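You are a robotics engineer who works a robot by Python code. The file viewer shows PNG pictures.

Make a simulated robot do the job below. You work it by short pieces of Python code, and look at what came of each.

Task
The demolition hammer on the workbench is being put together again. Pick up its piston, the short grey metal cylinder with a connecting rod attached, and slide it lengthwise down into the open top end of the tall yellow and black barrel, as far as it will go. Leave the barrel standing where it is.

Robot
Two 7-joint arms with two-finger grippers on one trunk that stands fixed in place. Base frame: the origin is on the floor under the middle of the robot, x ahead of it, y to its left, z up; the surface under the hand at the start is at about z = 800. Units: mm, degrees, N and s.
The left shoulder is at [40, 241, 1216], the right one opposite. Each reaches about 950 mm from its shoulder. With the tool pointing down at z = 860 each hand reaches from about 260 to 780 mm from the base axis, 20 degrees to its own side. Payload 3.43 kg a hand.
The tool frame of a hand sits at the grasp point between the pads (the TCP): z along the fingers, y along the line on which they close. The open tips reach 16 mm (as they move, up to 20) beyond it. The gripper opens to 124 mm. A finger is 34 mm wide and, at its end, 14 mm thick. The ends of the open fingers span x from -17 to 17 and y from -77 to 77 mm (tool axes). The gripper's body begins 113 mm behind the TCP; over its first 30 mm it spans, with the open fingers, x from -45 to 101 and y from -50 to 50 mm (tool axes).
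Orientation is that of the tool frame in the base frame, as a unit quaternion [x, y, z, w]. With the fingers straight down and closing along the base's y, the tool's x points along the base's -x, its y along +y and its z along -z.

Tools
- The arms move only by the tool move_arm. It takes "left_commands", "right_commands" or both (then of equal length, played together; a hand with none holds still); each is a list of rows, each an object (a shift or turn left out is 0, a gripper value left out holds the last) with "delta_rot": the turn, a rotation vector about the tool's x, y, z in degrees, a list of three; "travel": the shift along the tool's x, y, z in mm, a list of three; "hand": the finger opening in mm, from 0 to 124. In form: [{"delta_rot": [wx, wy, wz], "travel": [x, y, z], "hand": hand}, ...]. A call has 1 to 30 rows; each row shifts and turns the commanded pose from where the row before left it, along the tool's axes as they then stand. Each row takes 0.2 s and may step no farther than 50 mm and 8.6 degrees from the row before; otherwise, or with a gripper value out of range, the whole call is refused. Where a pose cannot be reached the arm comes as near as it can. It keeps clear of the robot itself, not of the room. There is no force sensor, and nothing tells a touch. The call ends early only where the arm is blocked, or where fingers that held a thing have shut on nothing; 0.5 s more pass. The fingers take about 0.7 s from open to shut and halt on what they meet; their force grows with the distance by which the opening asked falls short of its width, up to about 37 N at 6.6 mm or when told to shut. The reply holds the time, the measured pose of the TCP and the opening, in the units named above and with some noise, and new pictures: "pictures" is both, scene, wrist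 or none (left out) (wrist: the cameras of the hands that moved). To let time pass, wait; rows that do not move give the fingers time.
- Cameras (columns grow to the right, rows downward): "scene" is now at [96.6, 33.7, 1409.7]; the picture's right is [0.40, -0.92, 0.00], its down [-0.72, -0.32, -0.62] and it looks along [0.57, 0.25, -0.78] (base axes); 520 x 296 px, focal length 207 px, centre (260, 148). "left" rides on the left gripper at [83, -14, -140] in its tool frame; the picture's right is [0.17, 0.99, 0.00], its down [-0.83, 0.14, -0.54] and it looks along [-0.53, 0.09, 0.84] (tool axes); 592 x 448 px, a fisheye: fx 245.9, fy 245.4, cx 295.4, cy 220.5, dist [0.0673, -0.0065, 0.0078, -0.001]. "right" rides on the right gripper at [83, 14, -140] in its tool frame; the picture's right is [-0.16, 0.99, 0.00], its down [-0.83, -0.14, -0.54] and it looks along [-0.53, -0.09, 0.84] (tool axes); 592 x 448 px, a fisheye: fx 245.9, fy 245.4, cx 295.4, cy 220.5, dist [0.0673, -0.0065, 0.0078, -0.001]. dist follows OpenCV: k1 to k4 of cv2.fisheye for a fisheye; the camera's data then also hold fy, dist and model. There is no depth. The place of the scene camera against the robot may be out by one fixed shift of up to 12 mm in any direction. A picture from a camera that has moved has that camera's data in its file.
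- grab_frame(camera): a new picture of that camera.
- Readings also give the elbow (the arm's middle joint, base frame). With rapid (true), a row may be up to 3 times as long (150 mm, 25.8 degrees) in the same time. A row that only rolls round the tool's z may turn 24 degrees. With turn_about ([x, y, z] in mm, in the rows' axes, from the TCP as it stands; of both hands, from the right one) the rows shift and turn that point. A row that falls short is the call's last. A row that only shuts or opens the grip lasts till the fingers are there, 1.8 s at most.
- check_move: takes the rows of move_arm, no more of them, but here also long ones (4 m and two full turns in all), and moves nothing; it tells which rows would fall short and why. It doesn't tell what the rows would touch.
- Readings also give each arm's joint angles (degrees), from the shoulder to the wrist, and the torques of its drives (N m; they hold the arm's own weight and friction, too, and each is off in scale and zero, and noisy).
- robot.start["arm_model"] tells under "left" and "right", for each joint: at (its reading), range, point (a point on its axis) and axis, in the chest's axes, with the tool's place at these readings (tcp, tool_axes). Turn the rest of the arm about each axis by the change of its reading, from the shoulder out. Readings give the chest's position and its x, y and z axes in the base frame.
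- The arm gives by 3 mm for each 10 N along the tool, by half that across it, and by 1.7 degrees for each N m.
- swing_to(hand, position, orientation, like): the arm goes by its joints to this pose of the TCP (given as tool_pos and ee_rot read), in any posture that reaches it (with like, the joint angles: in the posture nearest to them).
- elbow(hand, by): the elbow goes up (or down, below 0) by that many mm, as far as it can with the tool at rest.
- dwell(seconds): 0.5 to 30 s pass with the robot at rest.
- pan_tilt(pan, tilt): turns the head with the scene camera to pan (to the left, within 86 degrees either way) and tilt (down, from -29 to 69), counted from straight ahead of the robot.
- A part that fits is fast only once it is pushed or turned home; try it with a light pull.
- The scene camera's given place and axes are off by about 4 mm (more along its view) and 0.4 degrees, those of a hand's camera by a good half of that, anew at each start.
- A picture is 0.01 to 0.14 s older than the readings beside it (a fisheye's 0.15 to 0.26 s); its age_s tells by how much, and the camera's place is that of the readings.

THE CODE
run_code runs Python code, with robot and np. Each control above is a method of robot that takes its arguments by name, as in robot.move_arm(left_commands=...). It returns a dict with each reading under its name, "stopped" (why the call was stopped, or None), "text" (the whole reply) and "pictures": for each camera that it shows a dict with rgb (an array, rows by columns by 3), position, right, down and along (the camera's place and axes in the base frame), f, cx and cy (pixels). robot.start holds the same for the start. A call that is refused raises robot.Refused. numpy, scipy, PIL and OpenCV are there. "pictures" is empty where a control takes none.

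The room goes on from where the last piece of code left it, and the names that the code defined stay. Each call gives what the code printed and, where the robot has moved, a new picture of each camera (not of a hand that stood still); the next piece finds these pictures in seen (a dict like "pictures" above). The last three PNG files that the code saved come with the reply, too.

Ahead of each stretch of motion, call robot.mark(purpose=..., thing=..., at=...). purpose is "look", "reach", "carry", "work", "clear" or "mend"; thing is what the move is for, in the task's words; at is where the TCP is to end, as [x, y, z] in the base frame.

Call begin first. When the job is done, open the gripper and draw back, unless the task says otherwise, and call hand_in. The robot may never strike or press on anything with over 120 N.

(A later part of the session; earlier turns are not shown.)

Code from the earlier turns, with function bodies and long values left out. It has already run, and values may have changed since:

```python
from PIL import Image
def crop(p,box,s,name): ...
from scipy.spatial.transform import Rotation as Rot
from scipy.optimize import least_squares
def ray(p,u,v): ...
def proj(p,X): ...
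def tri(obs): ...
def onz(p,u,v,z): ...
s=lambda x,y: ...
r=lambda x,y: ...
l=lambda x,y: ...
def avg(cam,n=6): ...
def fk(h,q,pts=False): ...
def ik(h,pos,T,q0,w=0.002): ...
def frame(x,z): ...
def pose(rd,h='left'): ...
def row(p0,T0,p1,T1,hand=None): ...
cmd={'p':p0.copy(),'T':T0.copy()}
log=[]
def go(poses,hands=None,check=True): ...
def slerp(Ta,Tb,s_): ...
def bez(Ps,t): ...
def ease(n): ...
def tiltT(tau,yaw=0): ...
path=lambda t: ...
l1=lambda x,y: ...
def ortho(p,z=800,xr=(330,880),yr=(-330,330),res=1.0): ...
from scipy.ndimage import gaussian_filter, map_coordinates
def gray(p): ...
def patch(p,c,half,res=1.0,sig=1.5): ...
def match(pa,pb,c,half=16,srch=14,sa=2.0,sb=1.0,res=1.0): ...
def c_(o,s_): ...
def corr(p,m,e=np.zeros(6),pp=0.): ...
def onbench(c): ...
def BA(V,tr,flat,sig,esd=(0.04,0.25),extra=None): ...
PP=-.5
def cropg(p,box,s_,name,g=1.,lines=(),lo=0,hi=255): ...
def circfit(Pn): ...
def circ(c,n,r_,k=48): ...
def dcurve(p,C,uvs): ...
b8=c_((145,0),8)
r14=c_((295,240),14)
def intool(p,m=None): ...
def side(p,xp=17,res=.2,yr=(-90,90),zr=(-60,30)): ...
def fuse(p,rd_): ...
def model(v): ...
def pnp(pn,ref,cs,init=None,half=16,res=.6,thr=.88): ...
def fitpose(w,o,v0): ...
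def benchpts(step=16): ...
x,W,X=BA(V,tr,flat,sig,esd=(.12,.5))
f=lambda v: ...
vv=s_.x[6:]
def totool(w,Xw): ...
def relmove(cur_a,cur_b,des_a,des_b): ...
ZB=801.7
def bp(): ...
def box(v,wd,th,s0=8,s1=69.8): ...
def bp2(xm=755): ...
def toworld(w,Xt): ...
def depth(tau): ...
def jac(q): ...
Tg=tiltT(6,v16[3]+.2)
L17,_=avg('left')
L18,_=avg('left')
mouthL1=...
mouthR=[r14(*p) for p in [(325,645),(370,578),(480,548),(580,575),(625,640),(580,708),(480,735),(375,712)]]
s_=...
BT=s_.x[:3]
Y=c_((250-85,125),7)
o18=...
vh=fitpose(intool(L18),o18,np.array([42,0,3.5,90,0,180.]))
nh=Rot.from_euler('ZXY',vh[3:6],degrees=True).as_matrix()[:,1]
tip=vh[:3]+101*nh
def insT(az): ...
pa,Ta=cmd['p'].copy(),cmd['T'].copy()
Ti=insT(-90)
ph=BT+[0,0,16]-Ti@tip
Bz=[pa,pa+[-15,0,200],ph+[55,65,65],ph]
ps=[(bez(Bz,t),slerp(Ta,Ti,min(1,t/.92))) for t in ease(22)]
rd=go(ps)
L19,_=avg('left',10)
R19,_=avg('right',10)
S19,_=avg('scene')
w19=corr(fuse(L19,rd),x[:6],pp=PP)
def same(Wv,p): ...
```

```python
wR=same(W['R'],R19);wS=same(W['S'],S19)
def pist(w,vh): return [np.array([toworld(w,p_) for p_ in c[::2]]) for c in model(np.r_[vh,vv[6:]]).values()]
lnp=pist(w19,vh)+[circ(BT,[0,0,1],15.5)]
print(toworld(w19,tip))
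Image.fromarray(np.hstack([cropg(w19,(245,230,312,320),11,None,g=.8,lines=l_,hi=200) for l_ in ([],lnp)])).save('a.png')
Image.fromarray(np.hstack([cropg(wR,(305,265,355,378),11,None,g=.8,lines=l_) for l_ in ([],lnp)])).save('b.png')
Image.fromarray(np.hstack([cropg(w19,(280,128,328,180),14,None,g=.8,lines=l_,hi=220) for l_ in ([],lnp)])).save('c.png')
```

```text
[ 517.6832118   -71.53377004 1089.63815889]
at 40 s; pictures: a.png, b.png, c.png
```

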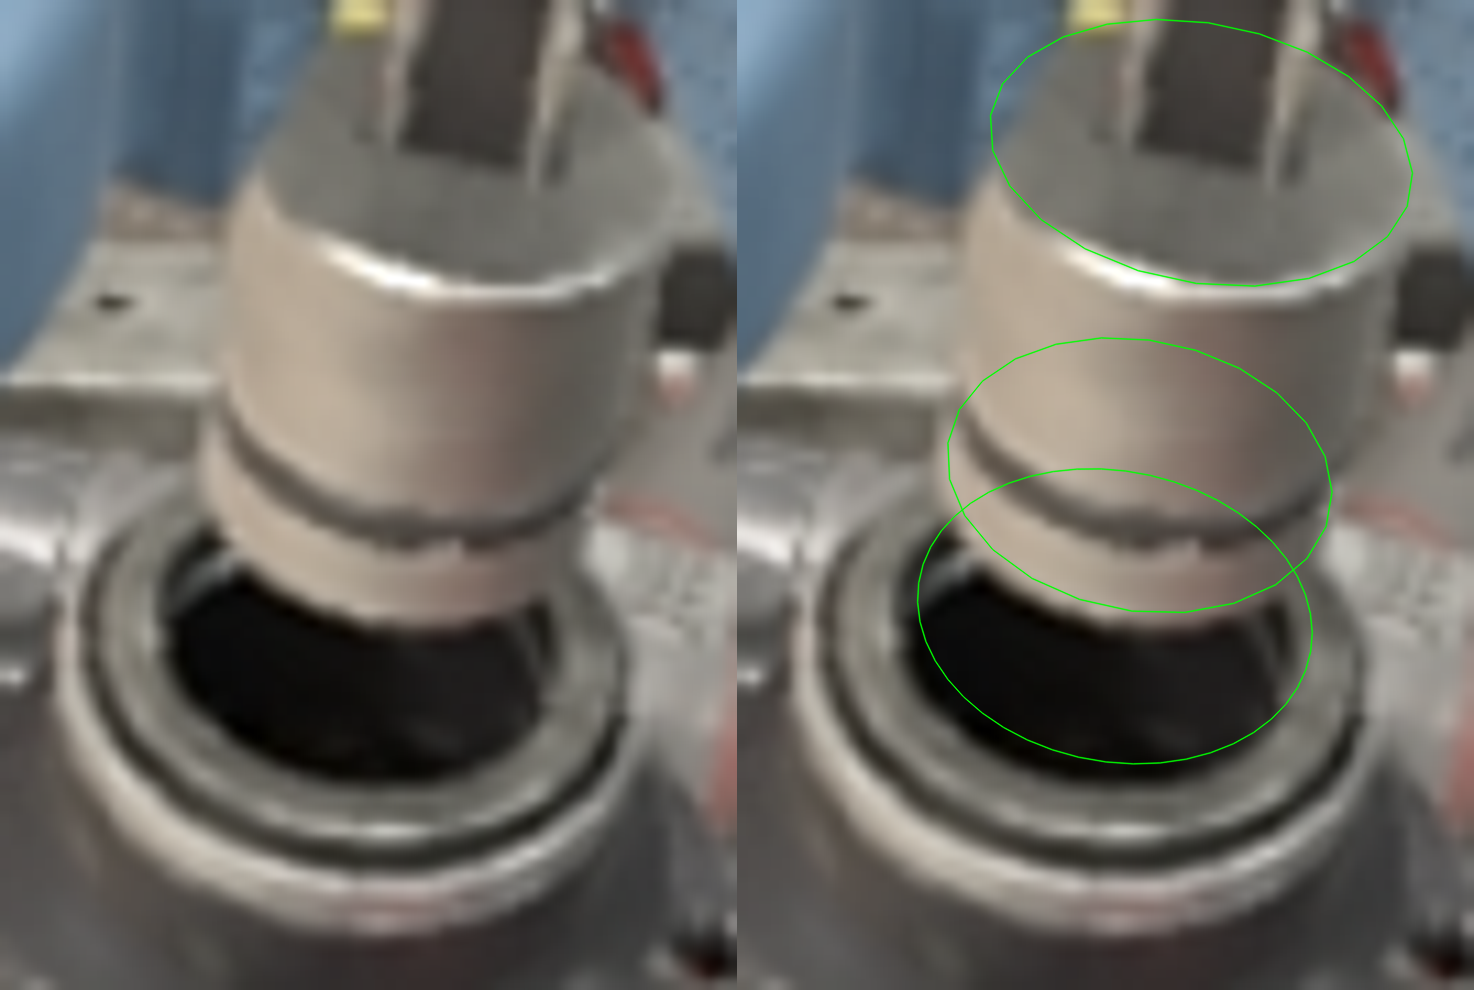

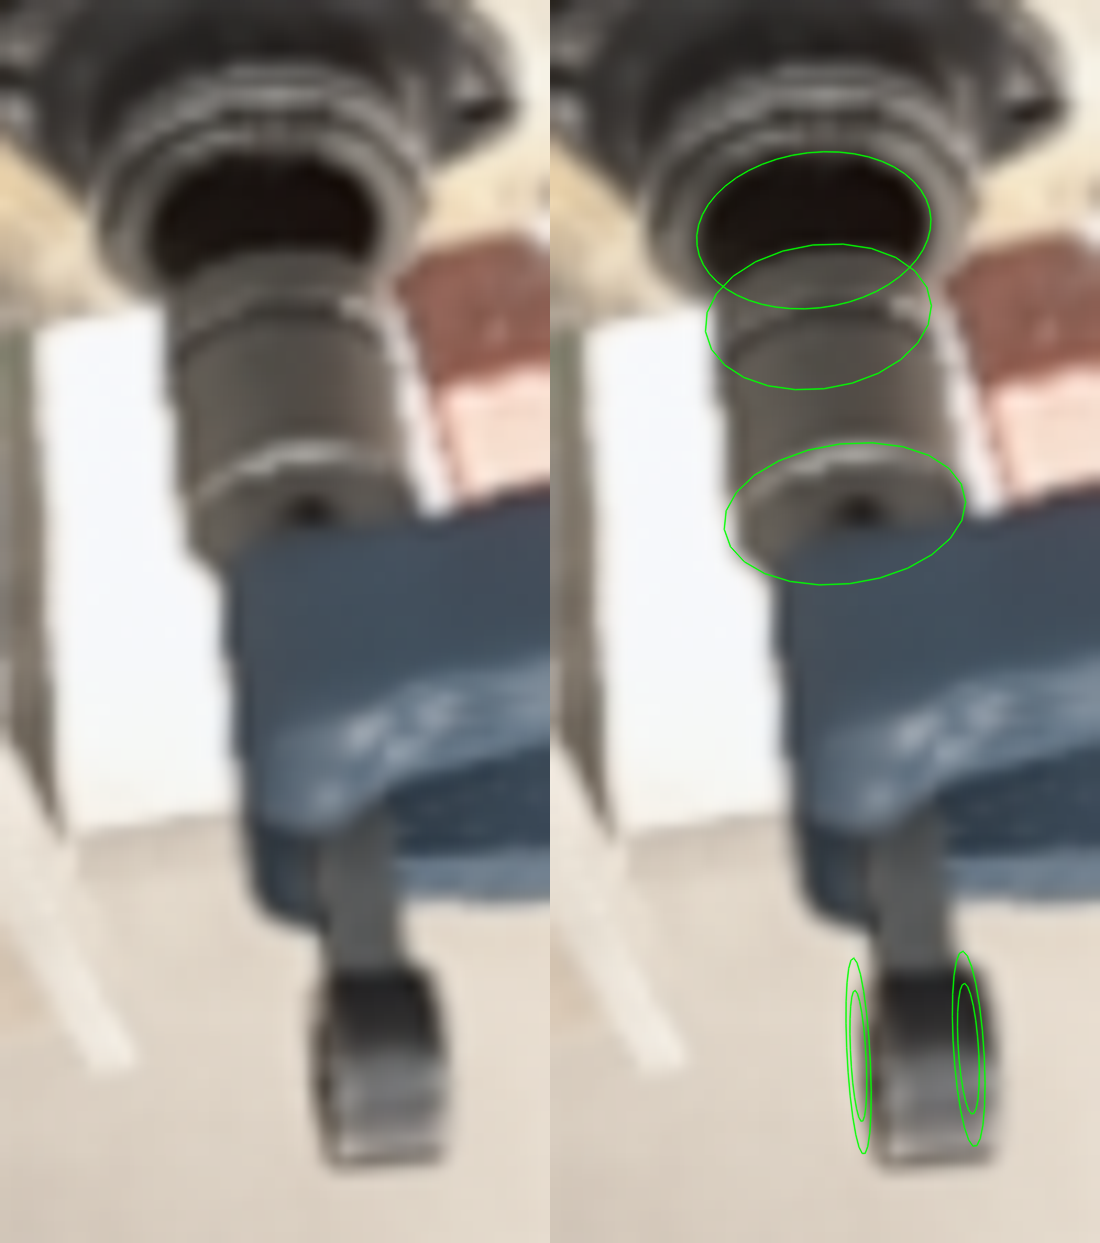

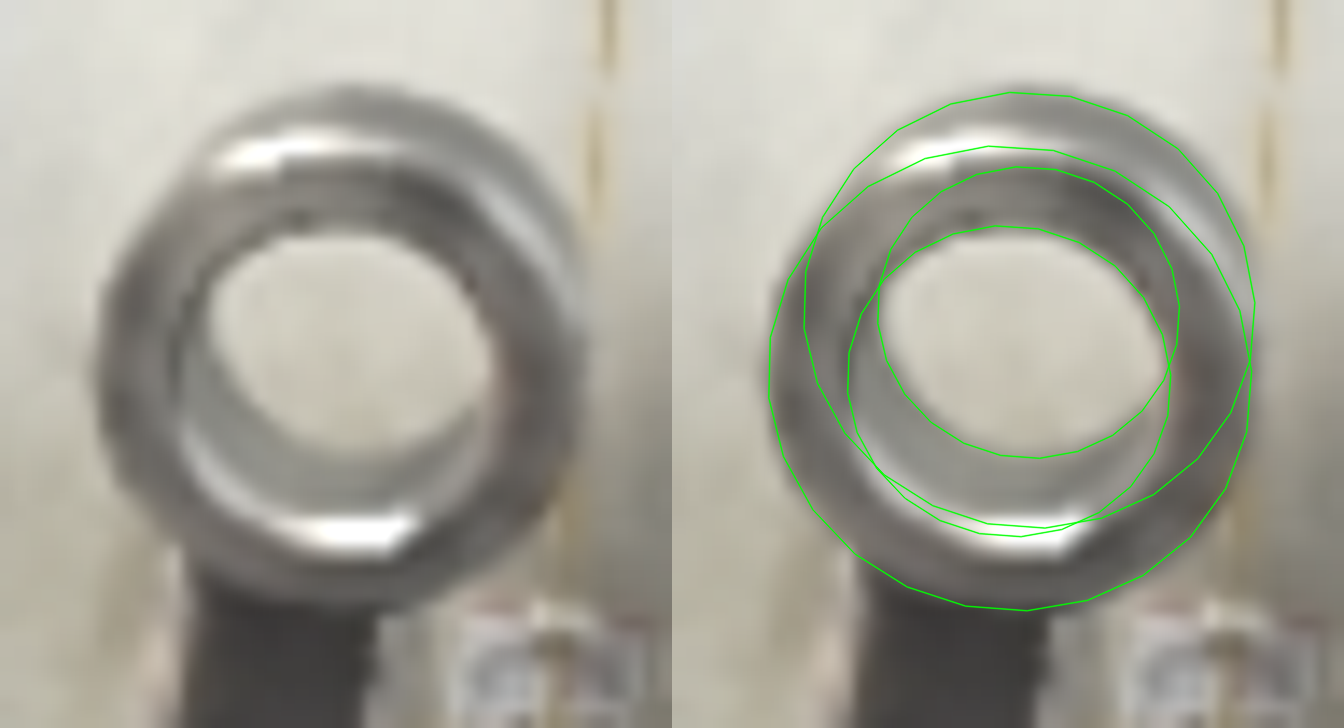

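```python
a_=c_((245,230),11);r_=c_((305,265),11);e_=c_((280,128),14)
M=lambda f,L_:[f(*p) for p in L_]
oL=dict(mouth=M(a_,[(197,537),(170,570),(160,612),(168,665),(205,720),(270,765),(340,785),(400,787),(470,772),(530,728),(558,660),(552,605)]),
 front=M(a_,[(202,470),(215,525),(250,570),(310,607),(370,627),(420,631),(480,622),(540,595),(580,545)]),
 back=M(a_,[(262,195),(290,228),(340,260),(400,283),(470,294),(540,293),(600,281),(650,245),(675,185)]),
 ring=M(a_,[(222,412),(255,462),(310,503),(380,527),(440,532),(500,527),(560,507)]),
 sil=M(a_,[(222,280),(213,370),(657,280),(632,390),(600,470)]),
 groove=M(a_,[(140,535),(100,580),(85,640),(105,730),(170,795),(260,838),(380,857),(480,845),(570,795),(615,720),(620,660)]),
 eo=M(e_,[(93,370),(115,480),(180,555),(330,608),(470,578),(560,470),(120,265),(330,153)]),el=M(e_,[(250,112),(350,85),(460,115),(550,205)]))
oR=dict(mouth=M(r_,[(160,280),(148,240),(165,197),(215,163),(275,152),(330,160),(368,190),(379,225),(368,262)])+mouthR,
 front=M(r_,[(170,290),(220,260),(280,248),(340,255),(375,275)]),back=M(r_,[(205,495),(260,462),(310,453),(360,458)]),
 ring=M(r_,[(185,350),(225,323),(280,310),(330,315)]),
 sil=M(r_,[(163,320),(172,400),(180,480),(187,545),(392,360),(403,430),(418,500)]),
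 el=M(r_,[(313,1000),(312,1080),(325,1160)]),eo=M(r_,[(435,990),(448,1080),(443,1155),(432,1165)]))
def sild(w,c,d,r0,uvs):
    out=[]
    for uv in uvs:
        o,u=ray(w,*uv);m=np.cross(u,d);m/=np.linalg.norm(m);out.append((abs((c-o)@m)-r0)/np.linalg.norm(c-o)*250)
    return np.array(out)
def f(v):
    B0=v[:3];rb=v[3];tp=B0+v[4:7];d=np.array([np.radians(v[7]),np.radians(v[8]),1]);d/=np.linalg.norm(d);rp=v[9]
    wl=dict(w19);wl['position']=w19['position']+v[10:13]
    u=np.array([np.radians(v[18]),1,0]);u-=d*(u@d);u/=np.linalg.norm(u)
    C=dict(mouth=circ(B0,[0,0,1],rb),front=circ(tp,d,rp),back=circ(tp+d*v[13],d,rp),ring=circ(tp+d*v[14],d,rp),groove=circ(B0+[0,0,v[15]],[0,0,1],v[16]),
           eo=circ(tp+d*v[17]+u*5.7,u,10.3),el=circ(tp+d*v[17]-u*5.7,u,10.3))
    out=[]
    for w,o in ((wl,oL),(wR,oR)):
        for k,uv in o.items(): out.append((sild(w,tp,d,rp,uv) if k=='sil' else dcurve(w,C[k],uv))/.3)
    out.append(dcurve(W['L1'],C['mouth'],mouthL1)/1.5)
    return np.r_[np.concatenate(out),v[10:13]/1.5,(v[17]-101)/.5]
s_=least_squares(f,np.r_[BT,15.5,0,0,15,0,0,14.5,0,0,0,31,8,-2,21,101,0]);sd=np.sqrt(np.diag(np.linalg.inv(s_.jac.T@s_.jac)))
for nm,a,b in zip('Bx By Bz rb dx dy dz tiltx tilty rp cx cy cz Lh ring gz gr Le roll'.split(),s_.x,sd): print(nm,round(a,2),'+-',round(b,2),end=' | ')
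print(s_.fun.std());fit19=s_.x
```

```text
Bx 518.16 +- 0.58 | By -70.58 +- 0.14 | Bz 1074.64 +- 0.53 | rb 15.66 +- 0.08 | dx -0.76 +- 0.1 | dy -0.24 +- 0.18 | dz 16.29 +- 0.24 | tiltx 0.13 +- 0.07 | tilty 0.22 +- 0.11 | rp 14.59 +- 0.08 | cx -0.61 +- 0.6 | cy -0.64 +- 0.39 | cz 1.68 +- 0.47 | Lh 31.8 +- 0.19 | ring 10.02 +- 0.18 | gz -2.17 +- 0.26 | gr 21.08 +- 0.11 | Le 101.77 +- 0.3 | roll 4.54 +- 0.84 | 0.9632616320663431
at 40 s; pictures: none, as the robot has not moved
```

```python
B0=fit19[:3];w19c=dict(w19);w19c['position']=w19['position']+fit19[10:13];tip19=B0+fit19[4:7];cmd19=cmd['p'].copy()
def samp(p,uv,s=.6): return map_coordinates(gaussian_filter(p['rgbf'].mean(2),s),[uv[:,1],uv[:,0]],order=3)
def nz(a): a=a-a.mean();return a/np.linalg.norm(a)
PB=np.array([B0+[rr*np.cos(a),rr*np.sin(a),0 if rr<20.5 else -2] for rr in np.arange(15.6,24,.5) for a in np.radians(np.arange(-15,196,3))])
def track(Ln,Rn,guess,zmin=14):
    PPn=np.array([tip19+[0,yy,zz] for yy in np.r_[np.arange(-15.5,15.6,.7)] for zz in np.arange(zmin,60,1.)])
    PPn[:,0]-=np.sqrt(np.clip(14.5**2-(PPn[:,1]-tip19[1])**2,0,None))
    PE=np.array([tip19+[0,yy,zz] for yy in np.arange(-10,10.1,.7) for zz in np.arange(92,120,1.)])
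    a=nz(samp(L19,proj(w19c,PB)));b=nz(samp(R19,proj(wR,PPn)));e=nz(samp(R19,proj(wR,PE)))
    gl=gaussian_filter(Ln['rgbf'].mean(2),.6);gr=gaussian_filter(Rn['rgbf'].mean(2),.6)
    sm=lambda g,uv:nz(map_coordinates(g,[uv[:,1],uv[:,0]],order=1))
    for nm,Pn,ref in (('head',PPn,b),('eye',PE,e)):
        f=lambda t:np.r_[sm(gl,proj(w19c,PB-t))-a,sm(gr,proj(wR,Pn+t))-ref]
        best=min((least_squares(f,np.array(guess)+[0,0,dz],diff_step=None,x_scale=1) for dz in (-1.5,0,1.5,3)),key=lambda s:s.cost)
        print(nm,'tip rel. mouth',(tip19+best.x-B0).round(2),'cost',round(best.cost,3))
    return best.x
pa=cmd['p'].copy();pb=pa+[.8,.25,-12.5]
robot.mark(purpose='carry',thing='piston',at=pb.round(1).tolist())
rd=go([(pa+(pb-pa)*t,Ti) for t in (.25,.6,.87,1)])
L20,_=avg('left',8);R20,_=avg('right',8)
t20=track(L20,R20,cmd['p']-cmd19)
def show(Ln,Rn):
    Image.fromarray(np.hstack([cropg(Ln,(245,225,315,315),11,None,g=.8,hi=200),cropg(Rn,(300,255,360,345),11,None,g=.8)])).save('a.png')
show(L20,R20)
```

```text
max step [4.4 0. ] stopped None t 41.4 pos [ 517.6  -65.2 1137.3] err [-0.5  0.1 -1. ] [-0.16  0.13  0.06] open 11.2
 q [54.8, 34.2, -54.8, 102.2, -60.3, 44.6, -73.2] tq [15.66, 2.49, 10.68, 3.53, 0.56, -0.2, -0.02] elbow [308.8, 425.3, 1047.8]
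head tip rel. mouth [-0.89 -0.38  4.68] cost 0.087
eye tip rel. mouth [-0.9  -0.4   4.65] cost 0.077
at 41 s; pictures: scene, left, a.png
```

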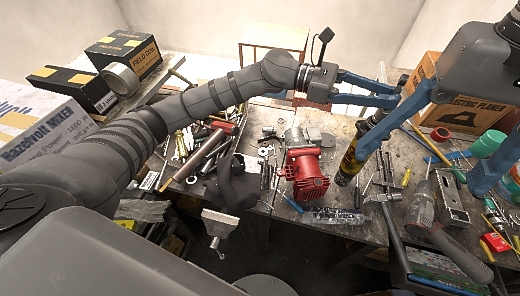

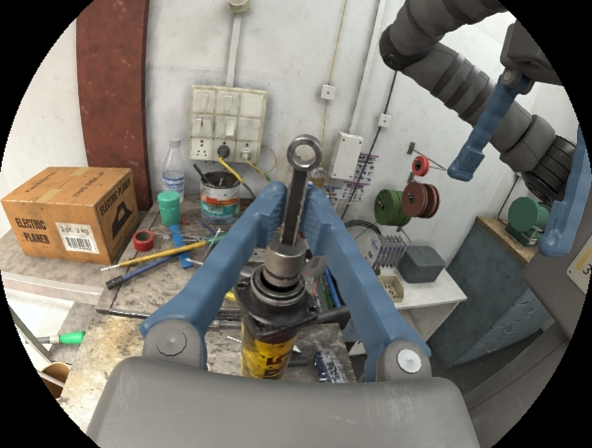

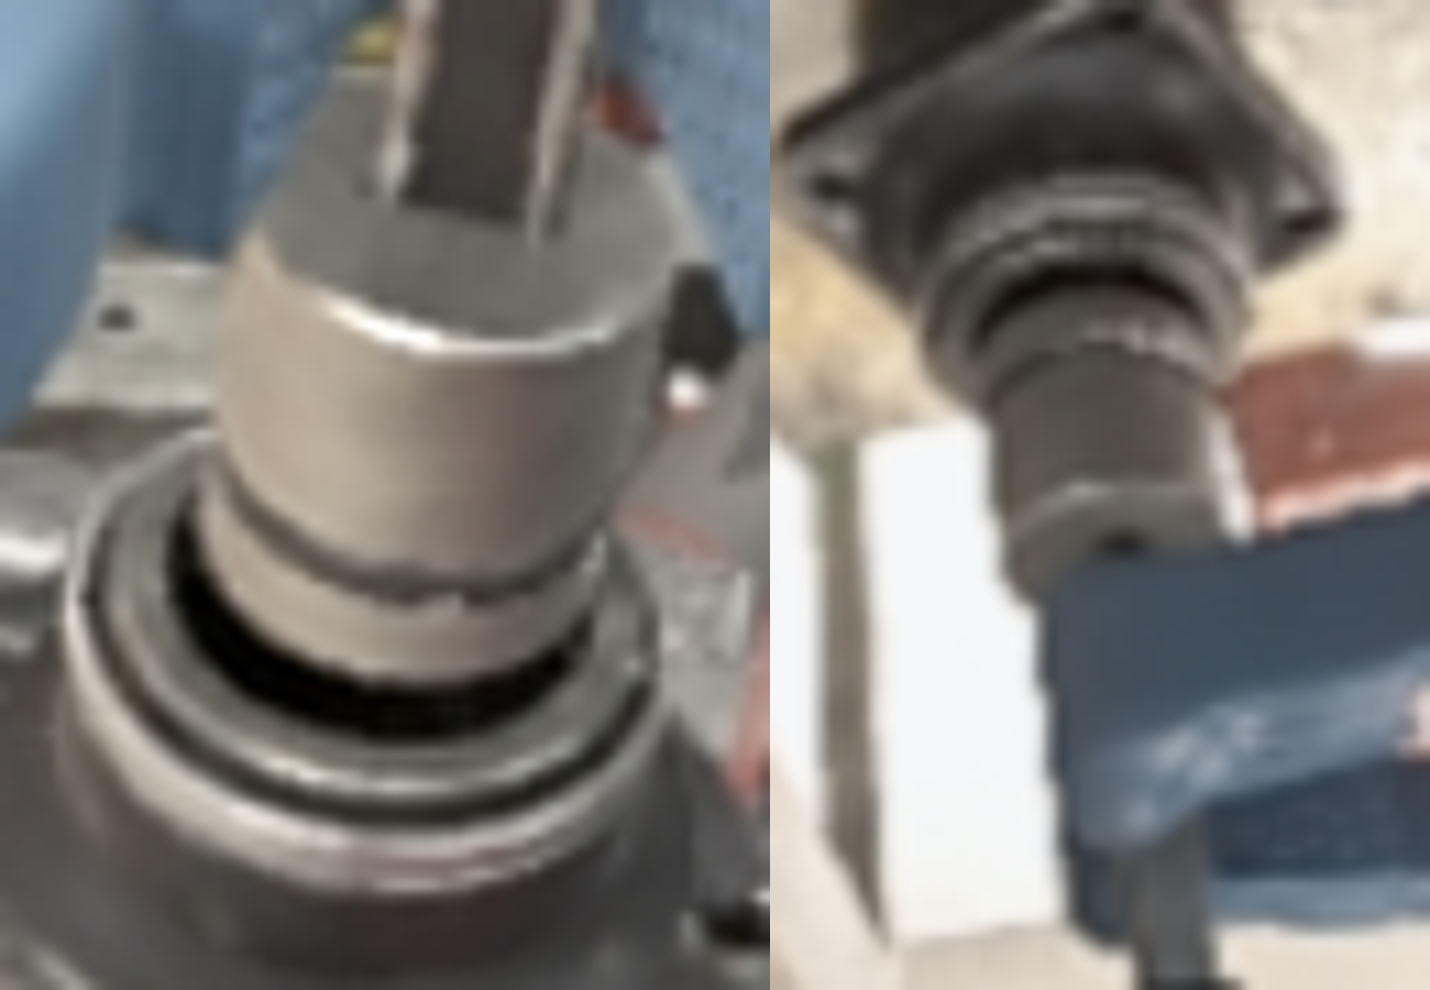

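```python
pa=cmd['p'].copy()
robot.mark(purpose='work',thing='piston',at=(pa+[.9,.4,-43]).round(1).tolist())
rd=go([(pa+d,Ti) for d in ([.9,.4,-1.5],[.9,.4,-3.2],[.9,.4,-5.3],[.9,.4,-7.5])])
L21,_=avg('left',8);R21,_=avg('right',8)
t21=track(L21,R21,t20+cmd['p']-pa,20)
show(L21,R21)
```

```text
max step [2.2 0. ] stopped None t 42.6 pos [ 518.6  -64.8 1129.6] err [-0.4  0.1 -1.2] [-0.21  0.07 -0.  ] open 11.2
 q [54.0, 34.0, -54.7, 101.6, -60.2, 45.1, -74.6] tq [15.5, 2.38, 10.84, 3.58, 0.61, -0.17, 0.04] elbow [308.2, 425.6, 1041.3]
head tip rel. mouth [ 0.29  0.06 -2.47] cost 0.19
eye tip rel. mouth [ 0.27 -0.04 -2.6 ] cost 0.169
at 43 s; pictures: scene, left, a.png
```

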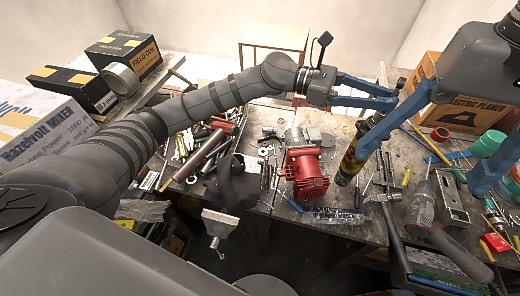

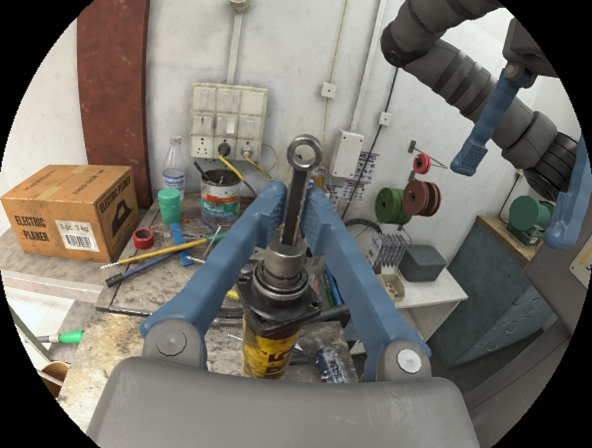

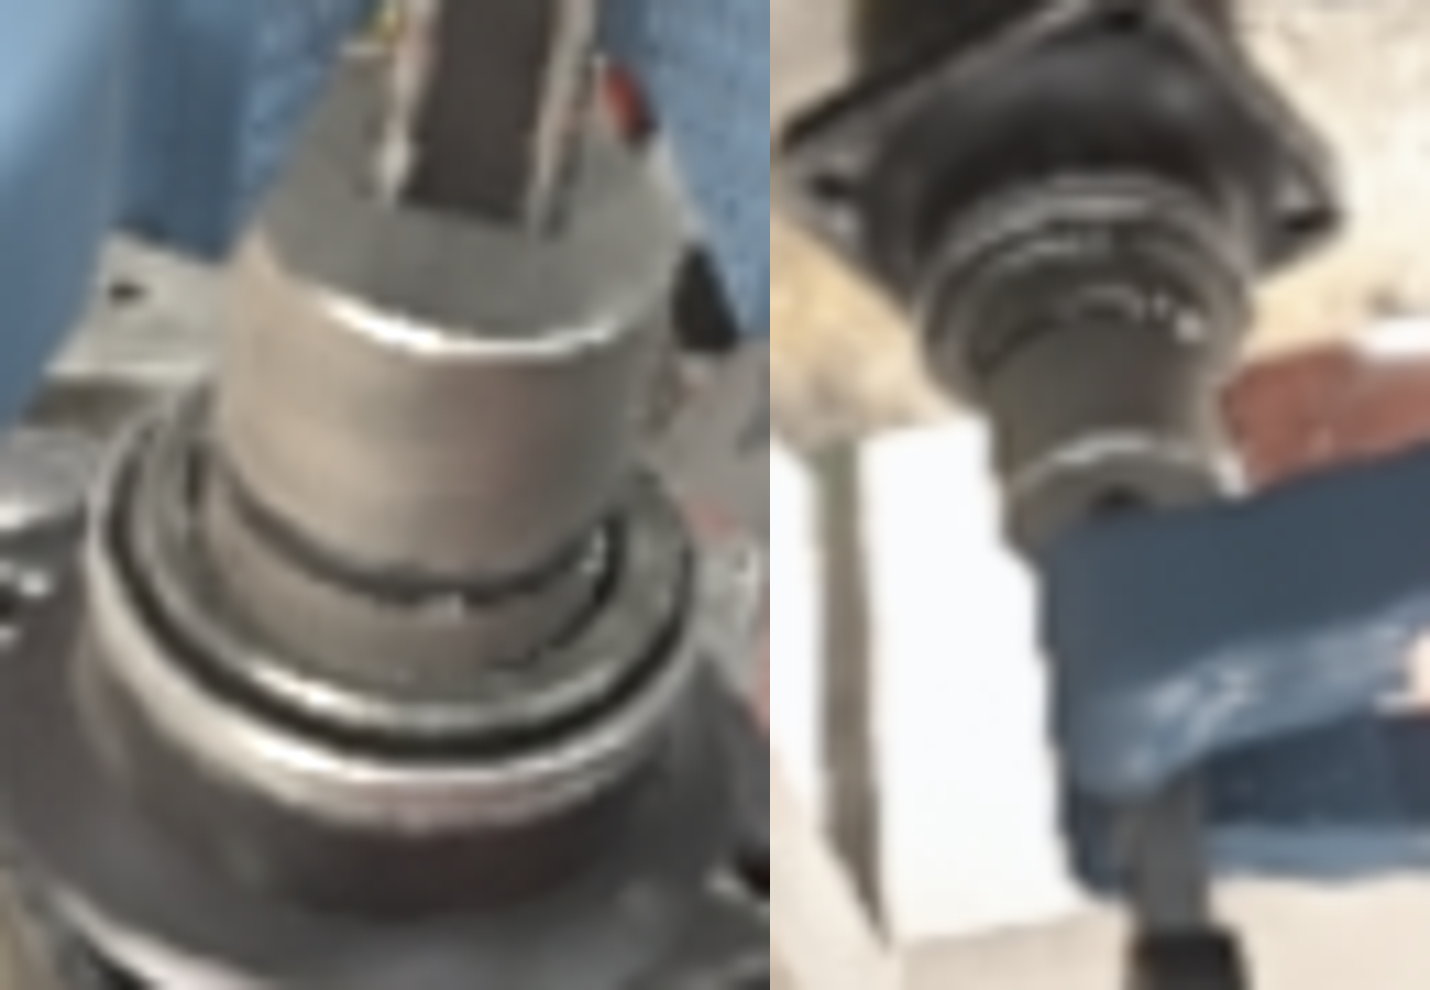

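```python
pa=cmd['p'].copy()
robot.mark(purpose='work',thing='piston',at=(pa+[-.3,0,-36]).round(1).tolist())
rd=go([(pa+[-.3,0,-d],Ti) for d in (2.5,5,7.5,10)])
L22,_=avg('left',8);R22,_=avg('right',8)
t22=track(L22,R22,t21+cmd['p']-pa,28)
show(L22,R22)
```

```text
max step [2.5 0. ] stopped None t 43.9 pos [ 518.2  -65.7 1120.4] err [-0.5 -0.8 -0.4] [-0.21  0.07 -0.  ] open 11.2
 q [52.9, 33.8, -54.7, 101.2, -60.1, 45.4, -76.0] tq [15.38, 3.1, 10.77, 4.06, 0.6, -0.21, -0.01] elbow [304.4, 424.7, 1037.7]
head tip rel. mouth [  0.08  -0.19 -12.9 ] cost 0.207
eye tip rel. mouth [  0.09   0.11 -12.57] cost 0.183
at 44 s; pictures: scene, left, a.png
```

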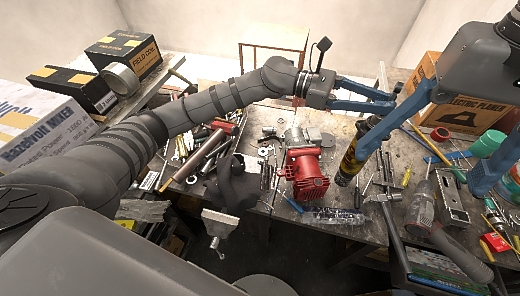

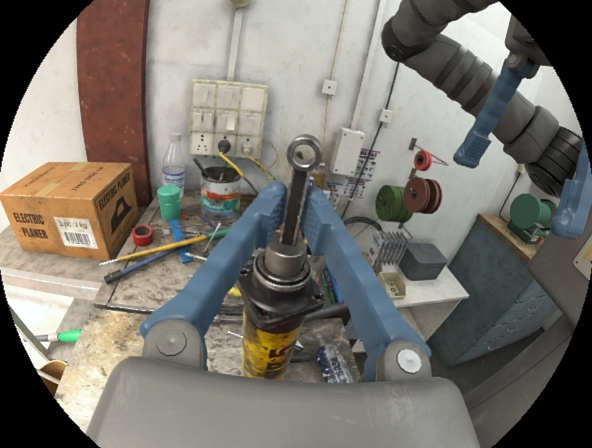

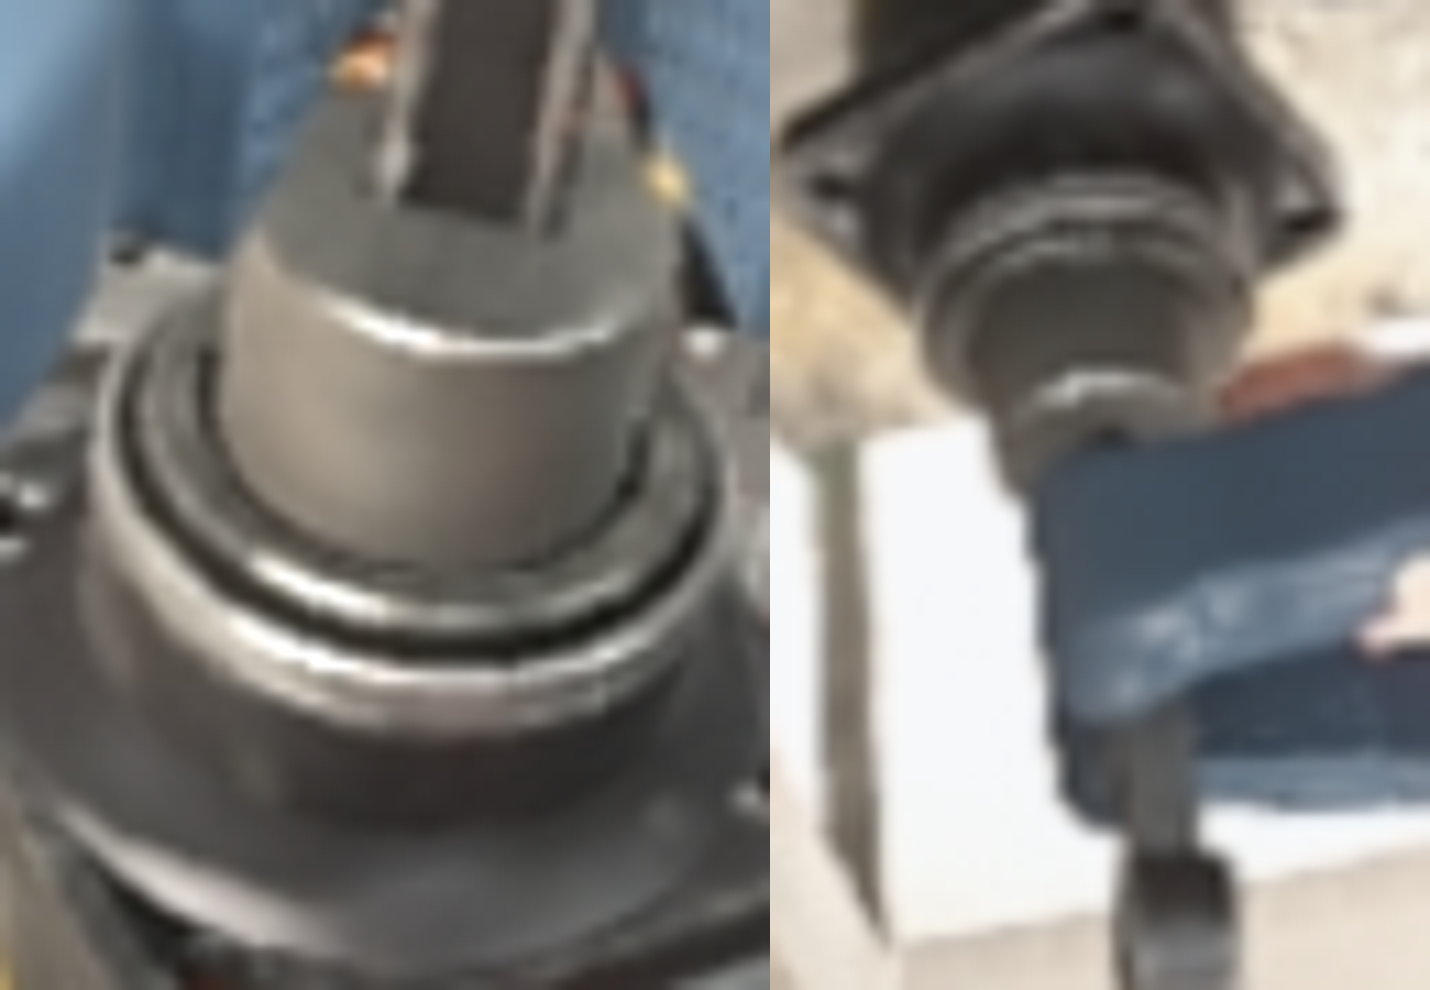

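```python
pa=cmd['p'].copy()
robot.mark(purpose='work',thing='piston',at=(pa+[0,0,-26.5]).round(1).tolist())
rd=go([(pa+[0,0,-d],Ti) for d in (3,6.7,10.4,14)])
if rd['stopped'] is None and rd['left_joint torques'][0]>13.5 and rd['left_tool_pos'][2]-cmd['p'][2]<.8:
    rd=go([(pa+[0,0,-d],Ti) for d in (17.3,20.7,24,26.5)],check=False)
L23,_=avg('left',8);R23,_=avg('right',8)
t23=track(L23,R23,t22+cmd['p']-pa,50)
show(L23,R23)
```

```text
max step [3.7 0. ] stopped None t 45.1 pos [ 517.3  -65.3 1112.8] err [-1.4 -0.4  6. ] [-0.67 -0.16  0.  ] open 11.2
 q [51.4, 33.6, -54.2, 100.9, -59.8, 45.7, -78.0] tq [9.96, 7.08, 2.59, 1.27, -1.24, 0.33, 0.02] elbow [303.9, 423.7, 1030.6]
head tip rel. mouth [ -1.11   0.32 -25.9 ] cost 0.721
eye tip rel. mouth [ -0.62   0.96 -24.95] cost 0.934
at 45 s; pictures: scene, left, a.png
```

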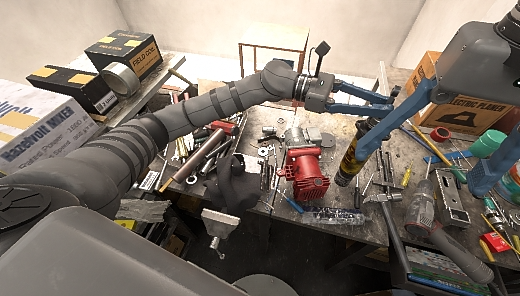

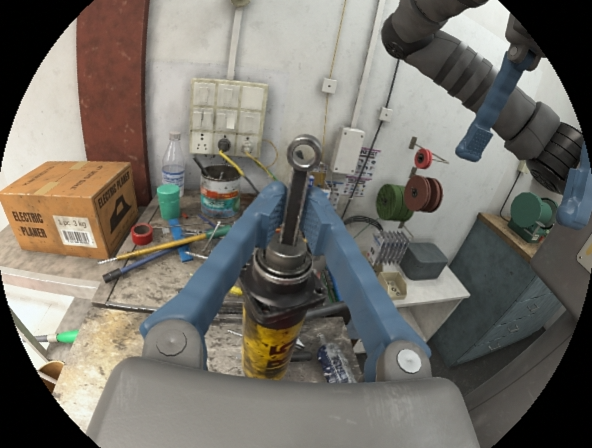

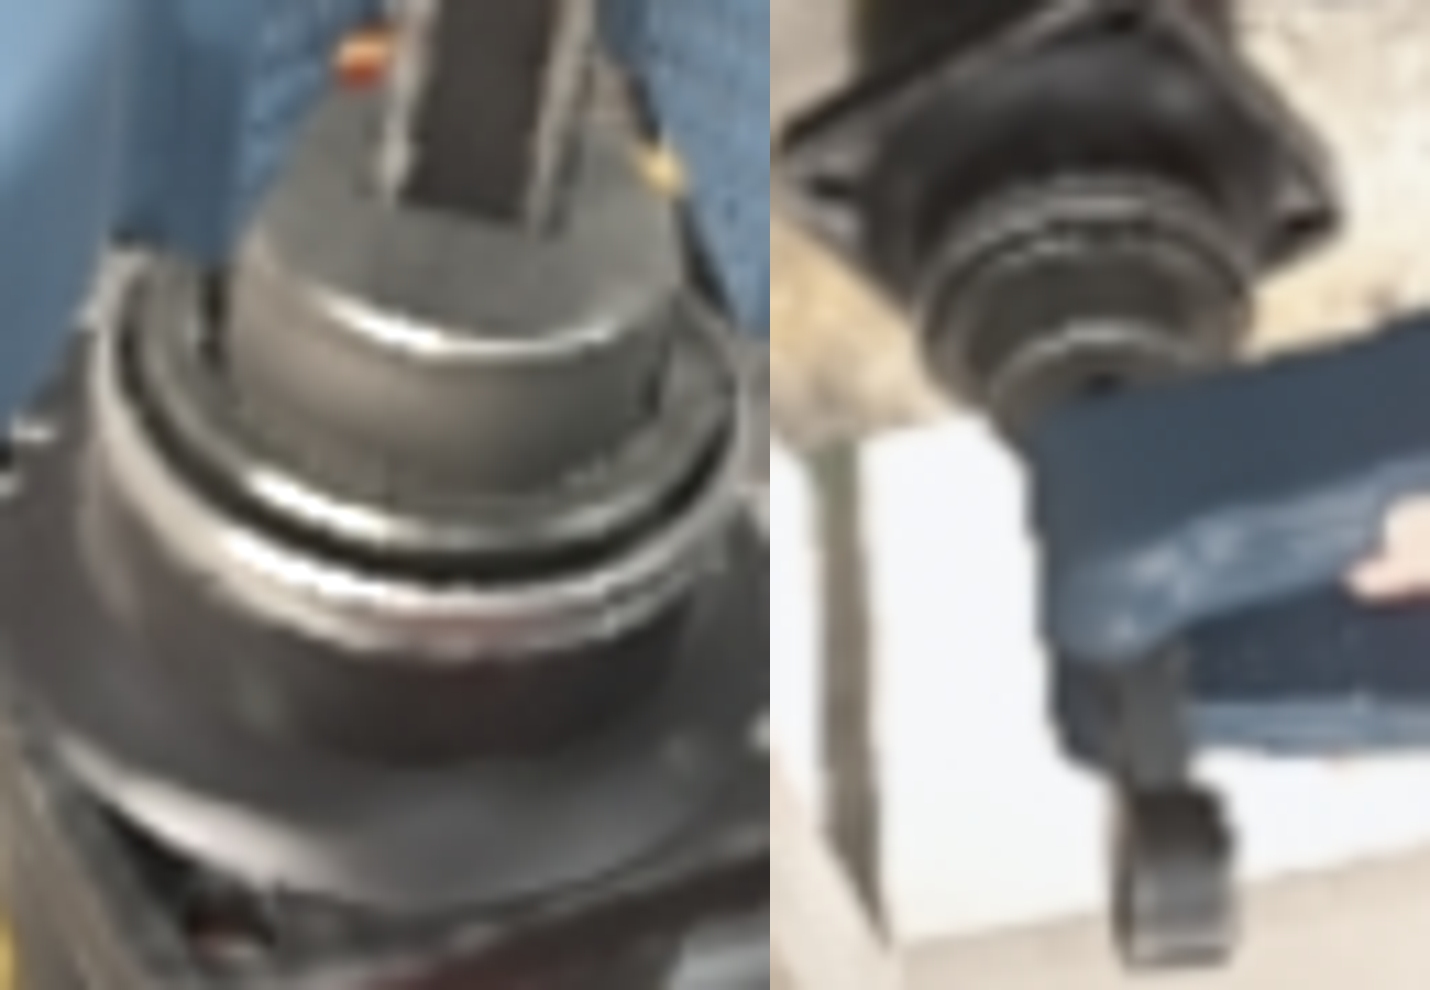

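```python
def force(rd,ref):
    q=np.array(rd['left_joint angles']);dt=np.array(rd['left_joint torques'])-ref
    J=jac(q);wt=1/np.array([.6,.6,.6,.5,.15,.15,.1])
    F=np.linalg.lstsq(-J*wt[:,None],dt*wt,rcond=None)[0];return F.round(1),(dt+J@F).round(2)
tq0=np.mean([r__['left_joint torques'] for r__ in log[-4:-1]],0)
print(force(log[-1],tq0))
ls=[circ(BT-[0,0,d],[0,0,1],15.5) for d in (0,10,20,30)]
Image.fromarray(np.hstack([cropg(W['L1'],(155,12,197,62),16,None,g=.8,lines=l_,lo=0,hi=60) for l_ in ([],ls)])).save('a.png')
ls=[circ(B0-[0,0,d],[0,0,1],15.5) for d in (0,10,20,30)]
Image.fromarray(np.hstack([cropg(w19c,(255,272,300,307),16,None,g=.8,lines=l_,lo=0,hi=60) for l_ in ([],ls)])).save('b.png')
Image.fromarray(np.hstack([cropg(W['R'],(313,273,345,298),22,None,g=.8,lines=l_,lo=5,hi=60) for l_ in ([],ls)])).save('c.png')
t23=track(L23,R23,t22+[0,0,-8],40)
```

```text
(array([ 0.5, -1.6, 13.8]), array([ 1.11,  1.19, -1.95,  0.76,  0.1 , -0.18,  0.02]))
head tip rel. mouth [ -0.53  -0.1  -20.27] cost 0.241
eye tip rel. mouth [ -0.53   0.4  -19.78] cost 0.24
at 45 s; pictures: a.png, b.png, c.png
```

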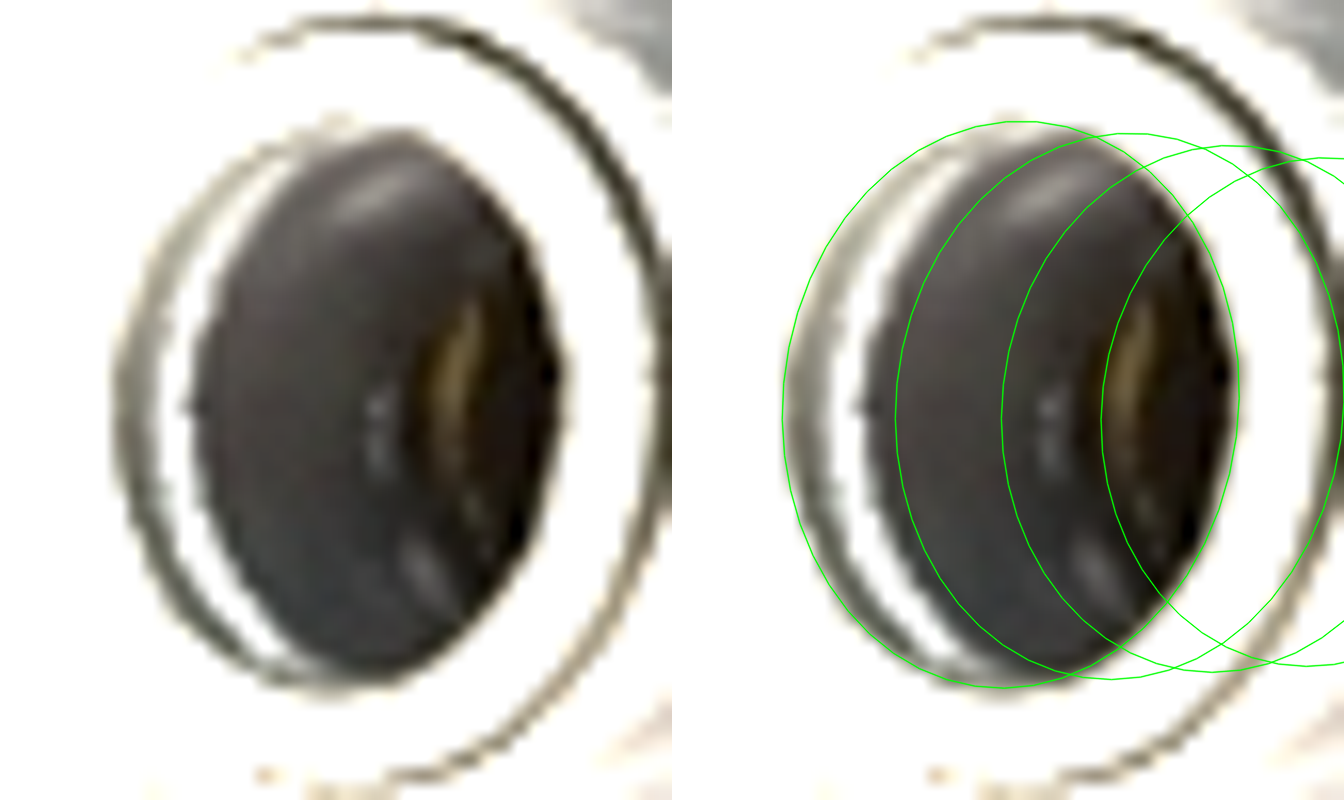

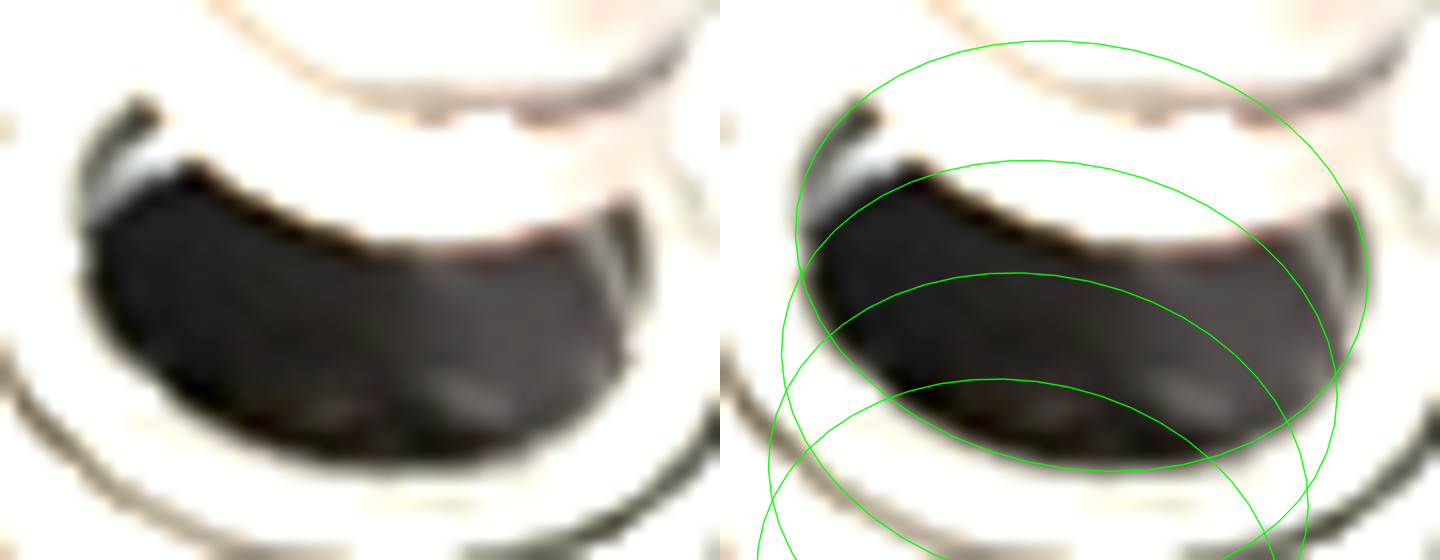

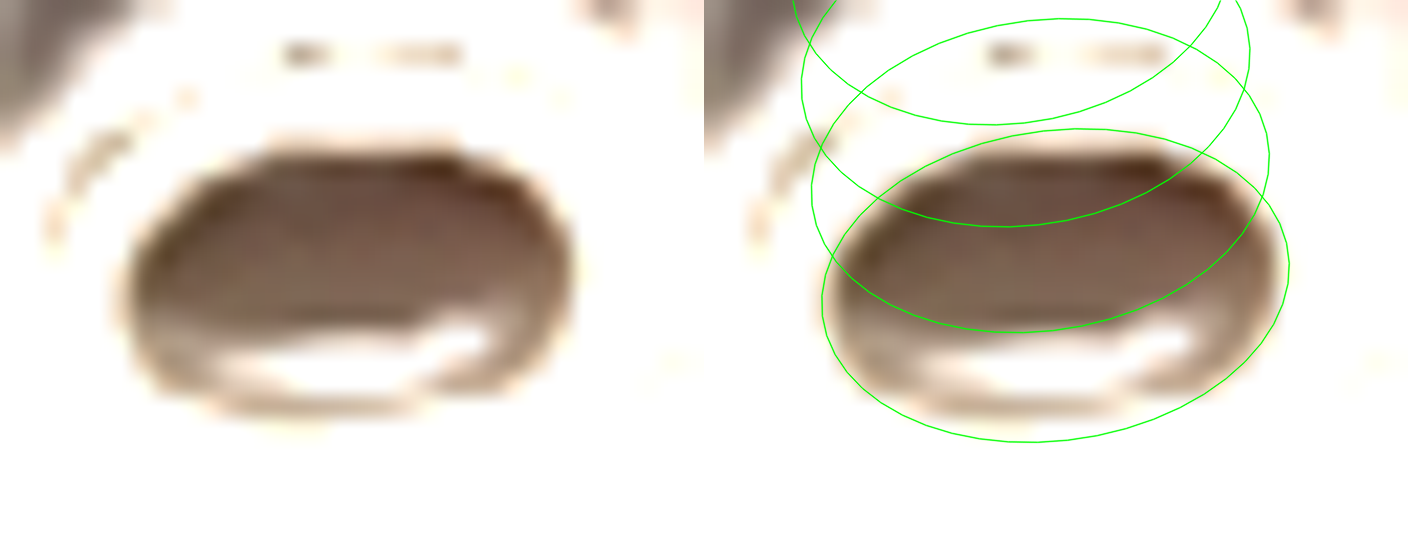

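```python
piv=tip+np.array([10,0,0.])
def nudge(d,rv=(0,0,0),ts=(.35,.7,1),base=None):
    pa,Ta=base if base else (cmd['p'].copy(),cmd['T'].copy());c=pa+Ta@piv;out=[]
    for t in ts:
        T=Rot.from_rotvec(np.radians(rv)*t).as_matrix()@Ta;out.append((c+np.array(d)*t-T@piv,T))
    return out
ps=nudge([.9,0,-5],[.9,0,0])
robot.mark(purpose='work',thing='piston',at=ps[-1][0].round(1).tolist())
rd=go(ps);print(force(rd,tq0))
L24,_=avg('left',8);R24,_=avg('right',8)
t24=track(L24,R24,t23+[0,0,-2],40)
show(L24,R24)
```

```text
max step [1.8 0.3] stopped None t 46.0 pos [ 518.7  -65.9 1108.5] err [-0.9 -0.2  6.6] [-0.66 -0.5  -0.12] open 11.2
 q [52.1, 33.5, -55.0, 100.5, -60.5, 46.1, -77.8] tq [10.74, 6.46, 2.39, 1.11, -1.41, 0.23, 0.12] elbow [304.8, 421.5, 1033.4]
(array([-0.4,  0.1, 13.8]), array([ 1.79,  1.15, -2.  ,  0.68, -0.01, -0.12,  0.12]))
head tip rel. mouth [  0.11  -0.64 -25.3 ] cost 0.246
eye tip rel. mouth [  0.12  -0.69 -25.32] cost 0.248
at 46 s; pictures: scene, left, a.png
```

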